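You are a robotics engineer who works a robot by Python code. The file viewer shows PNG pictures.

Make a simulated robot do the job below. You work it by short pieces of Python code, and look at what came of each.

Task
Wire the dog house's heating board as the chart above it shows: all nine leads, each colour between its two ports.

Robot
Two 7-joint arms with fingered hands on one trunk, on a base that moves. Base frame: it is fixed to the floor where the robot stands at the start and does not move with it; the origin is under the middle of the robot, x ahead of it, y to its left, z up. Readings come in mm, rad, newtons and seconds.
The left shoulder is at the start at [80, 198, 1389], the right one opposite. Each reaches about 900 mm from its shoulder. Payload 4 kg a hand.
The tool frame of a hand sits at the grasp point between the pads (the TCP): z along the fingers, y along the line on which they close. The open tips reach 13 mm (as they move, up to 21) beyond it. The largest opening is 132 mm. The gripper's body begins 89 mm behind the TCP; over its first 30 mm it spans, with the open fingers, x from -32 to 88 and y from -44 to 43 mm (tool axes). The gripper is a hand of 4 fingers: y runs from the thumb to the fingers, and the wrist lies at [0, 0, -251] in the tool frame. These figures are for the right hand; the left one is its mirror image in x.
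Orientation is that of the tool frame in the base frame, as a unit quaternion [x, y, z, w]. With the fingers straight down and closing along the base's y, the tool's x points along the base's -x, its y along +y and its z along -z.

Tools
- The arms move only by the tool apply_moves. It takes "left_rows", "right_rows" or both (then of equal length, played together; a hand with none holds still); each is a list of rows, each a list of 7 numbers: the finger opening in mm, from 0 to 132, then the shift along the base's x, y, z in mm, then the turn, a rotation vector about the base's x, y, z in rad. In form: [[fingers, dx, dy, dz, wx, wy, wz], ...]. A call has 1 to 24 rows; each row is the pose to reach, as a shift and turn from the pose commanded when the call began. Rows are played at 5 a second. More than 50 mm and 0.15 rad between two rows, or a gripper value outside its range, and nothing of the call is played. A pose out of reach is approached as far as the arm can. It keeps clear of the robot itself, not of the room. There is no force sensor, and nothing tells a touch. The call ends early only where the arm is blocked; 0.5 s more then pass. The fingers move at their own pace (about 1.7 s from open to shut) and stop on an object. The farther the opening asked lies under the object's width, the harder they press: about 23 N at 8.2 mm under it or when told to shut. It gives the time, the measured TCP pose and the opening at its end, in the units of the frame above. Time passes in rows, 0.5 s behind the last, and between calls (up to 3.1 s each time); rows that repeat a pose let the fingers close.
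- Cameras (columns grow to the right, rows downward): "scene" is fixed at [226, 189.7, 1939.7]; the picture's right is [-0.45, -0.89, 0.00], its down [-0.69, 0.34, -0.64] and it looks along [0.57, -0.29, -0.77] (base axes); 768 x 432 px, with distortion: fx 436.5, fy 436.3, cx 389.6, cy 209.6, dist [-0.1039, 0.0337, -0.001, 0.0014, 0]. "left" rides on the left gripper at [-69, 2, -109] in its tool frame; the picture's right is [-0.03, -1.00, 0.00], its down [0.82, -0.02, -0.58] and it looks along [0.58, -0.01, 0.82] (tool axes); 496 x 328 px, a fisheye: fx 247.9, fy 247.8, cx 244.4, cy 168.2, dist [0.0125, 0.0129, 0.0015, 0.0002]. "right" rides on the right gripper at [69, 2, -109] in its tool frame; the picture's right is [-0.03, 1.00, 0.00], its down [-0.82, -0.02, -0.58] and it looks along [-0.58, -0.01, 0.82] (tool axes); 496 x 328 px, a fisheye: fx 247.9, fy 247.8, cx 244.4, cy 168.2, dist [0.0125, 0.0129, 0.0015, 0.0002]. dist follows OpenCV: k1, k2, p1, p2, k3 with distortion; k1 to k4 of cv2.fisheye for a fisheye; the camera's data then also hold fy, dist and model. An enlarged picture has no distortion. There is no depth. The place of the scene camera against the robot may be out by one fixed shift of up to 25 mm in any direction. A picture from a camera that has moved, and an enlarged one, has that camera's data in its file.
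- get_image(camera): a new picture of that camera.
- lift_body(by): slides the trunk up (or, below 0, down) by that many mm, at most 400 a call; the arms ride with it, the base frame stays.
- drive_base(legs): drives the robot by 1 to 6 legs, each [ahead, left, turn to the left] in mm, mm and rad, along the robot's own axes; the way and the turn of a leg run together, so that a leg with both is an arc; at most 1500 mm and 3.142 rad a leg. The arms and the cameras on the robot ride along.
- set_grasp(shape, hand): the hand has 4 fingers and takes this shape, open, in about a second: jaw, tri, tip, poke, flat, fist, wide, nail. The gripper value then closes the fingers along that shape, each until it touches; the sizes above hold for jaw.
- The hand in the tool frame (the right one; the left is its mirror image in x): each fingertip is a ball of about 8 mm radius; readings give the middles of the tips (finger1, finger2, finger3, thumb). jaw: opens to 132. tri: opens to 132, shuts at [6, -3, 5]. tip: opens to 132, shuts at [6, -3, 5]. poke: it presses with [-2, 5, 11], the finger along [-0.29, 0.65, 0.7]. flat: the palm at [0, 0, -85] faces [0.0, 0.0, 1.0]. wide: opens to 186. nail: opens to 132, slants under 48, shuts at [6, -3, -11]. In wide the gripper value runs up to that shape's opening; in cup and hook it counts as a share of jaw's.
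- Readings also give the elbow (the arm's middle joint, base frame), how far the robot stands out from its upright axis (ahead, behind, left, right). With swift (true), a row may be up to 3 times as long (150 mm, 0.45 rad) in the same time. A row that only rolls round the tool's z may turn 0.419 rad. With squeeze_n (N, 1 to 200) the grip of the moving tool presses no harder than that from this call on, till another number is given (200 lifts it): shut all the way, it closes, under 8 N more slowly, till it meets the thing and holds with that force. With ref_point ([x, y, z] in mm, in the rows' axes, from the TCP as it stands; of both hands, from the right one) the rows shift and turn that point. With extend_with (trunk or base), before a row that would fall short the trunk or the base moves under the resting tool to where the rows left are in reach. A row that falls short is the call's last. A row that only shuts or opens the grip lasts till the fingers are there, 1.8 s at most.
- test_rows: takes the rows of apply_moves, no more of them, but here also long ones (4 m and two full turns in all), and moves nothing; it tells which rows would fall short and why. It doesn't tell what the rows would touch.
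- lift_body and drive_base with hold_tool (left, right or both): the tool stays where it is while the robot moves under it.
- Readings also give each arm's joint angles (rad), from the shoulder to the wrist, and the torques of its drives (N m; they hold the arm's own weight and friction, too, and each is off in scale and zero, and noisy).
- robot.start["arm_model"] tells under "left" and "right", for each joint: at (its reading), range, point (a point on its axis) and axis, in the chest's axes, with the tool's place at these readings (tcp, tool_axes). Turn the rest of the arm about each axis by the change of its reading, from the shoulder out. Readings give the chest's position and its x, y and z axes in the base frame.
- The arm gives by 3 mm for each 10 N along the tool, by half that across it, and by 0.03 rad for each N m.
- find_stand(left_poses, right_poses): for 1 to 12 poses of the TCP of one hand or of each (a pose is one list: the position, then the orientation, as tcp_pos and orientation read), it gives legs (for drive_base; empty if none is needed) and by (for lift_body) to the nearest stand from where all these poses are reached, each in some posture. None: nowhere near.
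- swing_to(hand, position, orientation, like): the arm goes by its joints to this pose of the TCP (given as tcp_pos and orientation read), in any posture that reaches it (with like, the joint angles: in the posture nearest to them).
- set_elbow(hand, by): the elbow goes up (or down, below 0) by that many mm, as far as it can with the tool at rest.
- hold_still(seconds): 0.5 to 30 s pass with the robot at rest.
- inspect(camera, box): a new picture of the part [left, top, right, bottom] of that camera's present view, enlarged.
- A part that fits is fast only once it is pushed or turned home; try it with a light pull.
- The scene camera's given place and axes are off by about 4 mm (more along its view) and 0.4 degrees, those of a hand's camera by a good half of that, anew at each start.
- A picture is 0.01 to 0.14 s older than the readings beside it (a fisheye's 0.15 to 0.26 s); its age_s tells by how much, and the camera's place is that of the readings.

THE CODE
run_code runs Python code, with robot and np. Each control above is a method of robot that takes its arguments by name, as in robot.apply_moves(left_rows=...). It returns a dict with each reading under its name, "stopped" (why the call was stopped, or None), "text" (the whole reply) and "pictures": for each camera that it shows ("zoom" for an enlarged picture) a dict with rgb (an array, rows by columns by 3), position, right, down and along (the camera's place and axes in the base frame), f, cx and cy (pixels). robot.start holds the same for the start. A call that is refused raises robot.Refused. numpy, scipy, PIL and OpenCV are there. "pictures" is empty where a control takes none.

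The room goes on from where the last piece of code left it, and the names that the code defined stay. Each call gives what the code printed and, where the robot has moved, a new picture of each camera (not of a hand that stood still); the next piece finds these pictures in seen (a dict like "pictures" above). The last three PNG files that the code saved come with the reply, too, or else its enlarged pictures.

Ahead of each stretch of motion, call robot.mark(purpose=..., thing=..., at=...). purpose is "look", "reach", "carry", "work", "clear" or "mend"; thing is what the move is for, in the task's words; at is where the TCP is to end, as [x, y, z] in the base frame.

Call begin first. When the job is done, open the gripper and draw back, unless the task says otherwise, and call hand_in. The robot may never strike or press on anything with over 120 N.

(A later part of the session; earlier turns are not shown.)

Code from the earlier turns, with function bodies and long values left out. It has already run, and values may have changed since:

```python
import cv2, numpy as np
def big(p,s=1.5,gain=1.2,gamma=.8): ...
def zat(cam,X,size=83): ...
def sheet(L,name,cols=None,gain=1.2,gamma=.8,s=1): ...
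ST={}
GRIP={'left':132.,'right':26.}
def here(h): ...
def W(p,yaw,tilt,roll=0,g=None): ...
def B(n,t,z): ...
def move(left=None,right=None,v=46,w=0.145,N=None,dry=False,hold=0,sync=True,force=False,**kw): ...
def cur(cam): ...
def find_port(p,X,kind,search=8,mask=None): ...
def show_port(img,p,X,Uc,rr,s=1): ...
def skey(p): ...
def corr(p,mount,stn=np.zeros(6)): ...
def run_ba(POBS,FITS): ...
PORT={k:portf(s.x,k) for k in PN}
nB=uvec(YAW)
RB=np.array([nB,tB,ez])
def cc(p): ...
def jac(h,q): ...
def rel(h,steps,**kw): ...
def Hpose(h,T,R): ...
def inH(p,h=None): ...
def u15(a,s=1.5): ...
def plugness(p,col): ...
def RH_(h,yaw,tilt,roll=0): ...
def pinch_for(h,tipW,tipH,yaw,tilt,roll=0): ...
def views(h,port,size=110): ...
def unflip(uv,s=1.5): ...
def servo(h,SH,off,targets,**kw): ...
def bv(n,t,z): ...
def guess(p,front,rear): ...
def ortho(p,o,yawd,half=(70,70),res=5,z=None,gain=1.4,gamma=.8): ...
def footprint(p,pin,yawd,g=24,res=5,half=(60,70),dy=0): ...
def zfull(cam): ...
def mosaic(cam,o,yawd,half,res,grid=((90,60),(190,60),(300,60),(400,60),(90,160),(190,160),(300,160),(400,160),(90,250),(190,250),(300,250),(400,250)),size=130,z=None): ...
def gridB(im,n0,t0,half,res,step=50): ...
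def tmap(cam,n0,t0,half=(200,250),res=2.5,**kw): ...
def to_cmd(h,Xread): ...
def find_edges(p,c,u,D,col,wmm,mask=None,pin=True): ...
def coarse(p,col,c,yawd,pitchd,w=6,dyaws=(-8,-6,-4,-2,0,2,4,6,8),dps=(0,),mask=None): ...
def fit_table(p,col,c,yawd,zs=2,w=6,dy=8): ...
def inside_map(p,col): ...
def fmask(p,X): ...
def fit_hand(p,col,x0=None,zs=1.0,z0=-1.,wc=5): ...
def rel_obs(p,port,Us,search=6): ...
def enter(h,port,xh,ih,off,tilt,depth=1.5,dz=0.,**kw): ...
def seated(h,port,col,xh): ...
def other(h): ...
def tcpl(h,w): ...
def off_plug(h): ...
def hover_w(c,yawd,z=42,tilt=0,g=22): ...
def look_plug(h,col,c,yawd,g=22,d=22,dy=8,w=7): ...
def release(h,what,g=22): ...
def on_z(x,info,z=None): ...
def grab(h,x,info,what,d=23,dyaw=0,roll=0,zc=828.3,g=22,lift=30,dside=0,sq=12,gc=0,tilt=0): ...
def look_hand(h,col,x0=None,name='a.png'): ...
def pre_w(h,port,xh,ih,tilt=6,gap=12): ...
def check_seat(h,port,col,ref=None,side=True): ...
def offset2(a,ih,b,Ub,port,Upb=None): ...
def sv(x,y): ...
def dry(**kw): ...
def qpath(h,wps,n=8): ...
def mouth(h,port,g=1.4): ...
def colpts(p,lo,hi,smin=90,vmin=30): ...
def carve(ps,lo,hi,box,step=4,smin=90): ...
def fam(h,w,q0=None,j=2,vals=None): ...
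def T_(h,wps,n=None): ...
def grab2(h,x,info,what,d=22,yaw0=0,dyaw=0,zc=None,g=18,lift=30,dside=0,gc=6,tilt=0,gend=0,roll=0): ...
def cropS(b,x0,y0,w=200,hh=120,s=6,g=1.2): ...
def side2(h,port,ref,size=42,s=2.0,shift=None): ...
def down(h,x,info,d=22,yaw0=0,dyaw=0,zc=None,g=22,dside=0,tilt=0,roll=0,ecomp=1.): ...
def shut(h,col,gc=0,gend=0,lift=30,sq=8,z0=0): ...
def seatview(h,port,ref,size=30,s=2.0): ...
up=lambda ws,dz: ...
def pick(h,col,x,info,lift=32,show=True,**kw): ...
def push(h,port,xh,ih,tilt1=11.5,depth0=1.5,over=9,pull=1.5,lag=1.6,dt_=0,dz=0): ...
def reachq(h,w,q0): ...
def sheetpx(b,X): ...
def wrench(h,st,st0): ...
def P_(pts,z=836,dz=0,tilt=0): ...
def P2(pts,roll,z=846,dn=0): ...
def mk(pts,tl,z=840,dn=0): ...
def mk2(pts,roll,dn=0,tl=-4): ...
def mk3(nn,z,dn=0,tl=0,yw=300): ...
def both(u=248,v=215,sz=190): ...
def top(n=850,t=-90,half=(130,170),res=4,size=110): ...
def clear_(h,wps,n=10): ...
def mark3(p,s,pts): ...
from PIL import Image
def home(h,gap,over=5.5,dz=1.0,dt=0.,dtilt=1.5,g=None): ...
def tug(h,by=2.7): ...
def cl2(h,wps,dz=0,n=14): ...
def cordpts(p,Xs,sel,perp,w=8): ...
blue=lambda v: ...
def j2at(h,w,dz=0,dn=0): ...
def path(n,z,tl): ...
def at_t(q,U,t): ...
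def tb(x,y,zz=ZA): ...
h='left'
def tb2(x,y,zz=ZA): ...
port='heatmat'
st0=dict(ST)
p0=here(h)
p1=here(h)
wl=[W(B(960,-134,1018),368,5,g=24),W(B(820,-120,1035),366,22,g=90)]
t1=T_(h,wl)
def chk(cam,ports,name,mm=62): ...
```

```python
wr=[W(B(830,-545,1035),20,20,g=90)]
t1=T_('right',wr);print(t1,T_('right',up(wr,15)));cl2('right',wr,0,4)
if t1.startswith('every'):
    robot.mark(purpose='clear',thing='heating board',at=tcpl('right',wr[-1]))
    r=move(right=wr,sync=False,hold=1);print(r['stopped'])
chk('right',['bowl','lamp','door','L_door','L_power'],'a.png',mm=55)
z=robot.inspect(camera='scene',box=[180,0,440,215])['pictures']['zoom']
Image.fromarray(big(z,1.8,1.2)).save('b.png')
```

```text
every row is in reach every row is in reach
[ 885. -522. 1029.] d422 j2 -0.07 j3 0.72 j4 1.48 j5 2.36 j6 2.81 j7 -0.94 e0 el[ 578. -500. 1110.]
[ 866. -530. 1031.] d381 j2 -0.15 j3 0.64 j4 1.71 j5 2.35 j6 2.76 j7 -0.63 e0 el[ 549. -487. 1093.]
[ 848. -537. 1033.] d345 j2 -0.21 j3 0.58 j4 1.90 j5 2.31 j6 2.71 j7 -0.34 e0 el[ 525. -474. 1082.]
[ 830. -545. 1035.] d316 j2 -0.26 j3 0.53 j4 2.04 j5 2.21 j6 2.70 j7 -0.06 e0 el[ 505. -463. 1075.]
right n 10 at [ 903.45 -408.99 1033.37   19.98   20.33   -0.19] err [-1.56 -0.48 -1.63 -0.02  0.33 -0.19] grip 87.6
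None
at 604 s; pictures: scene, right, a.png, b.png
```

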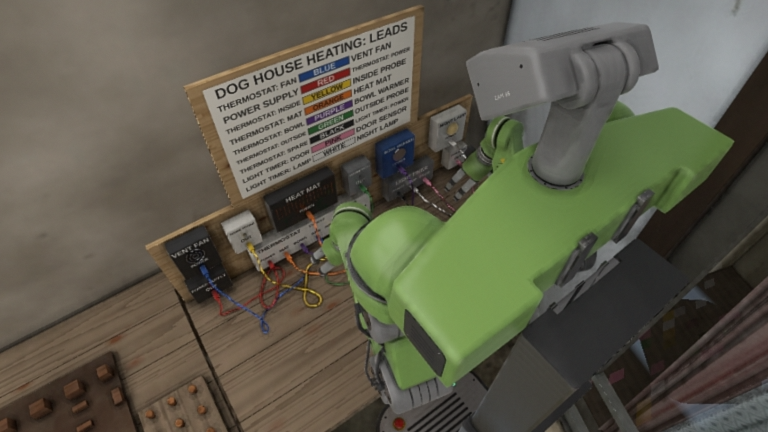

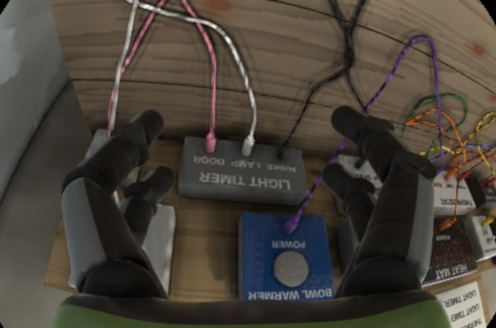

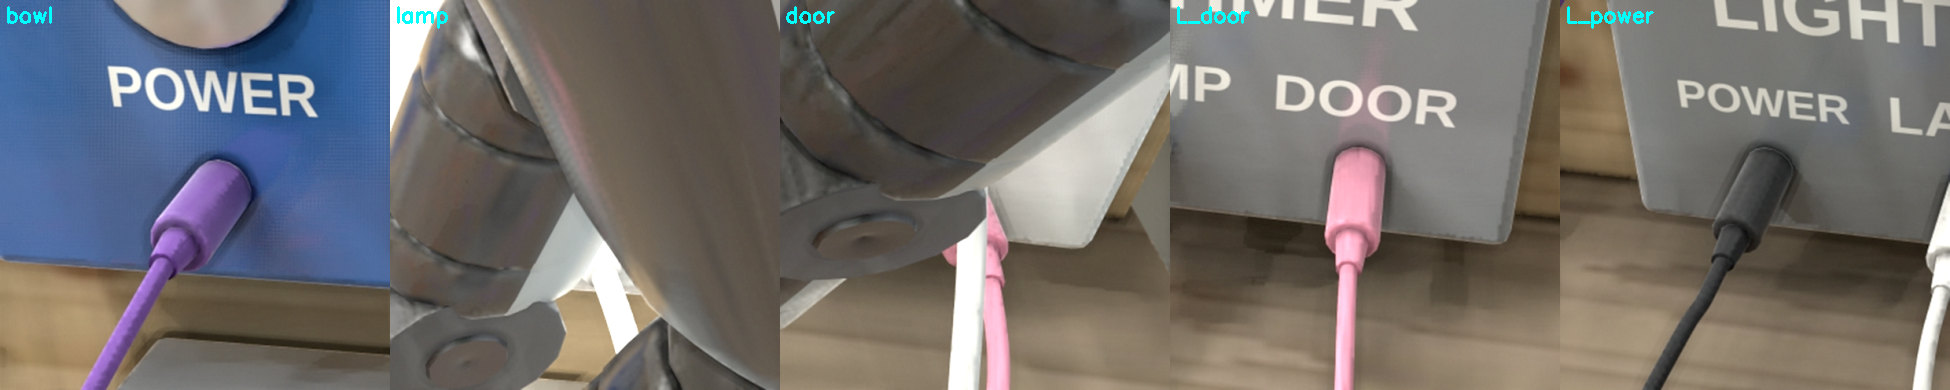

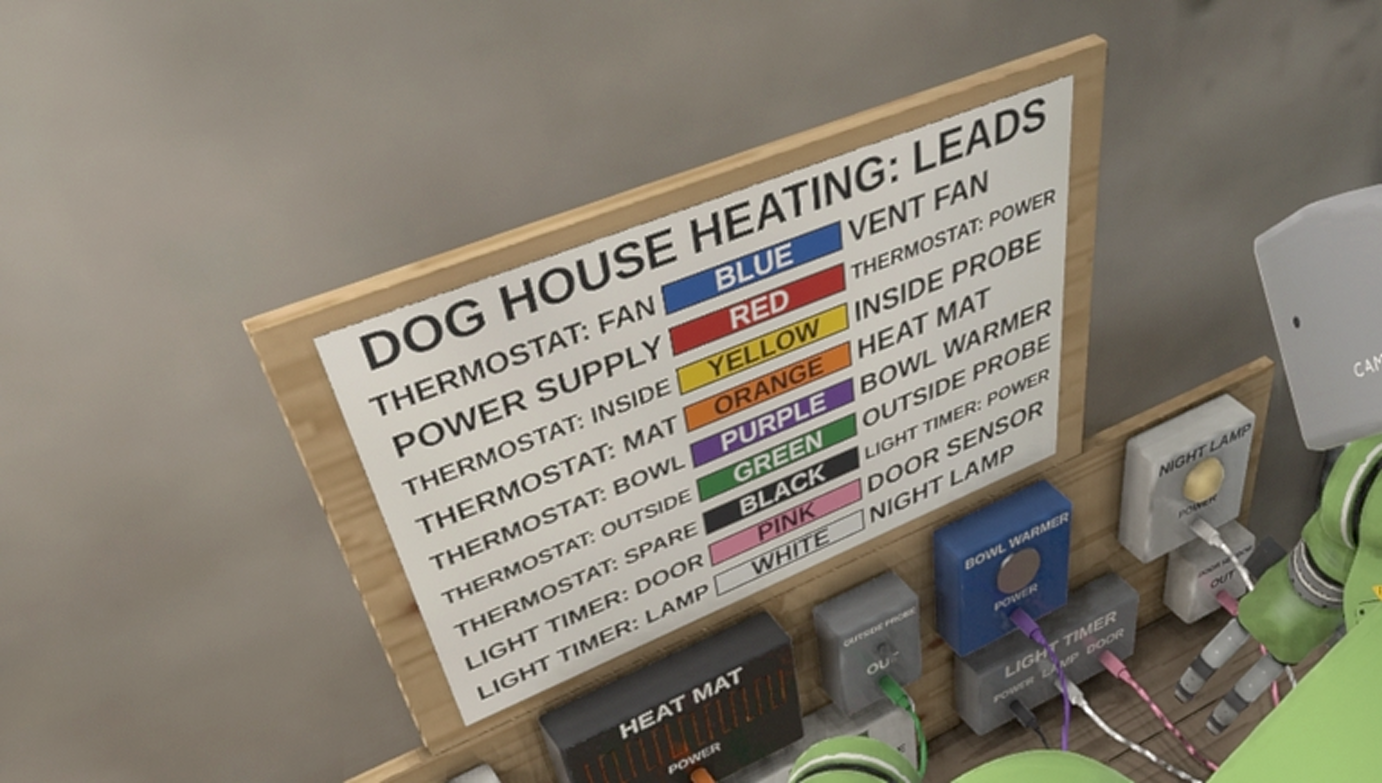

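```python
chk('left',['lamp','door','bowl','supply','T_power'],'a.png',mm=45)
z=robot.inspect(camera='scene',box=[400,110,507,180])['pictures']['zoom']
Image.fromarray(big(z,1.6,1.2)).save('b.png')
```

```text
lamp -9 is not a number from 0 to 496
at 604 s; pictures: a.png, b.png
```

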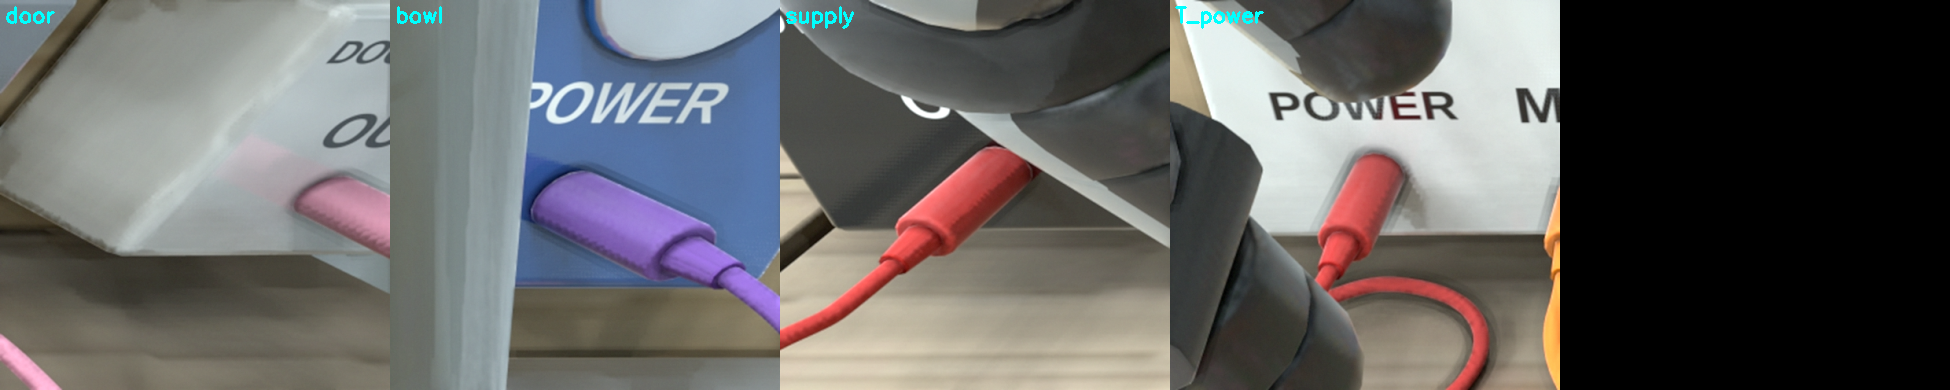

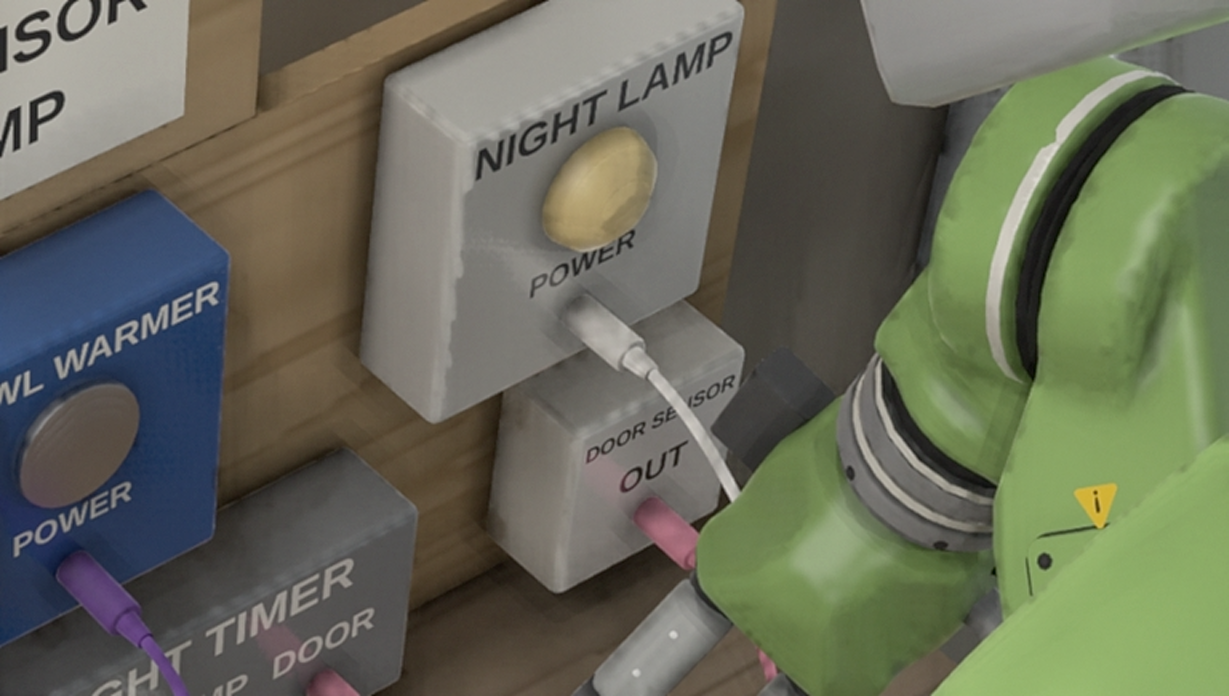

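Request:
hand_in()

```text
Handed in.
```

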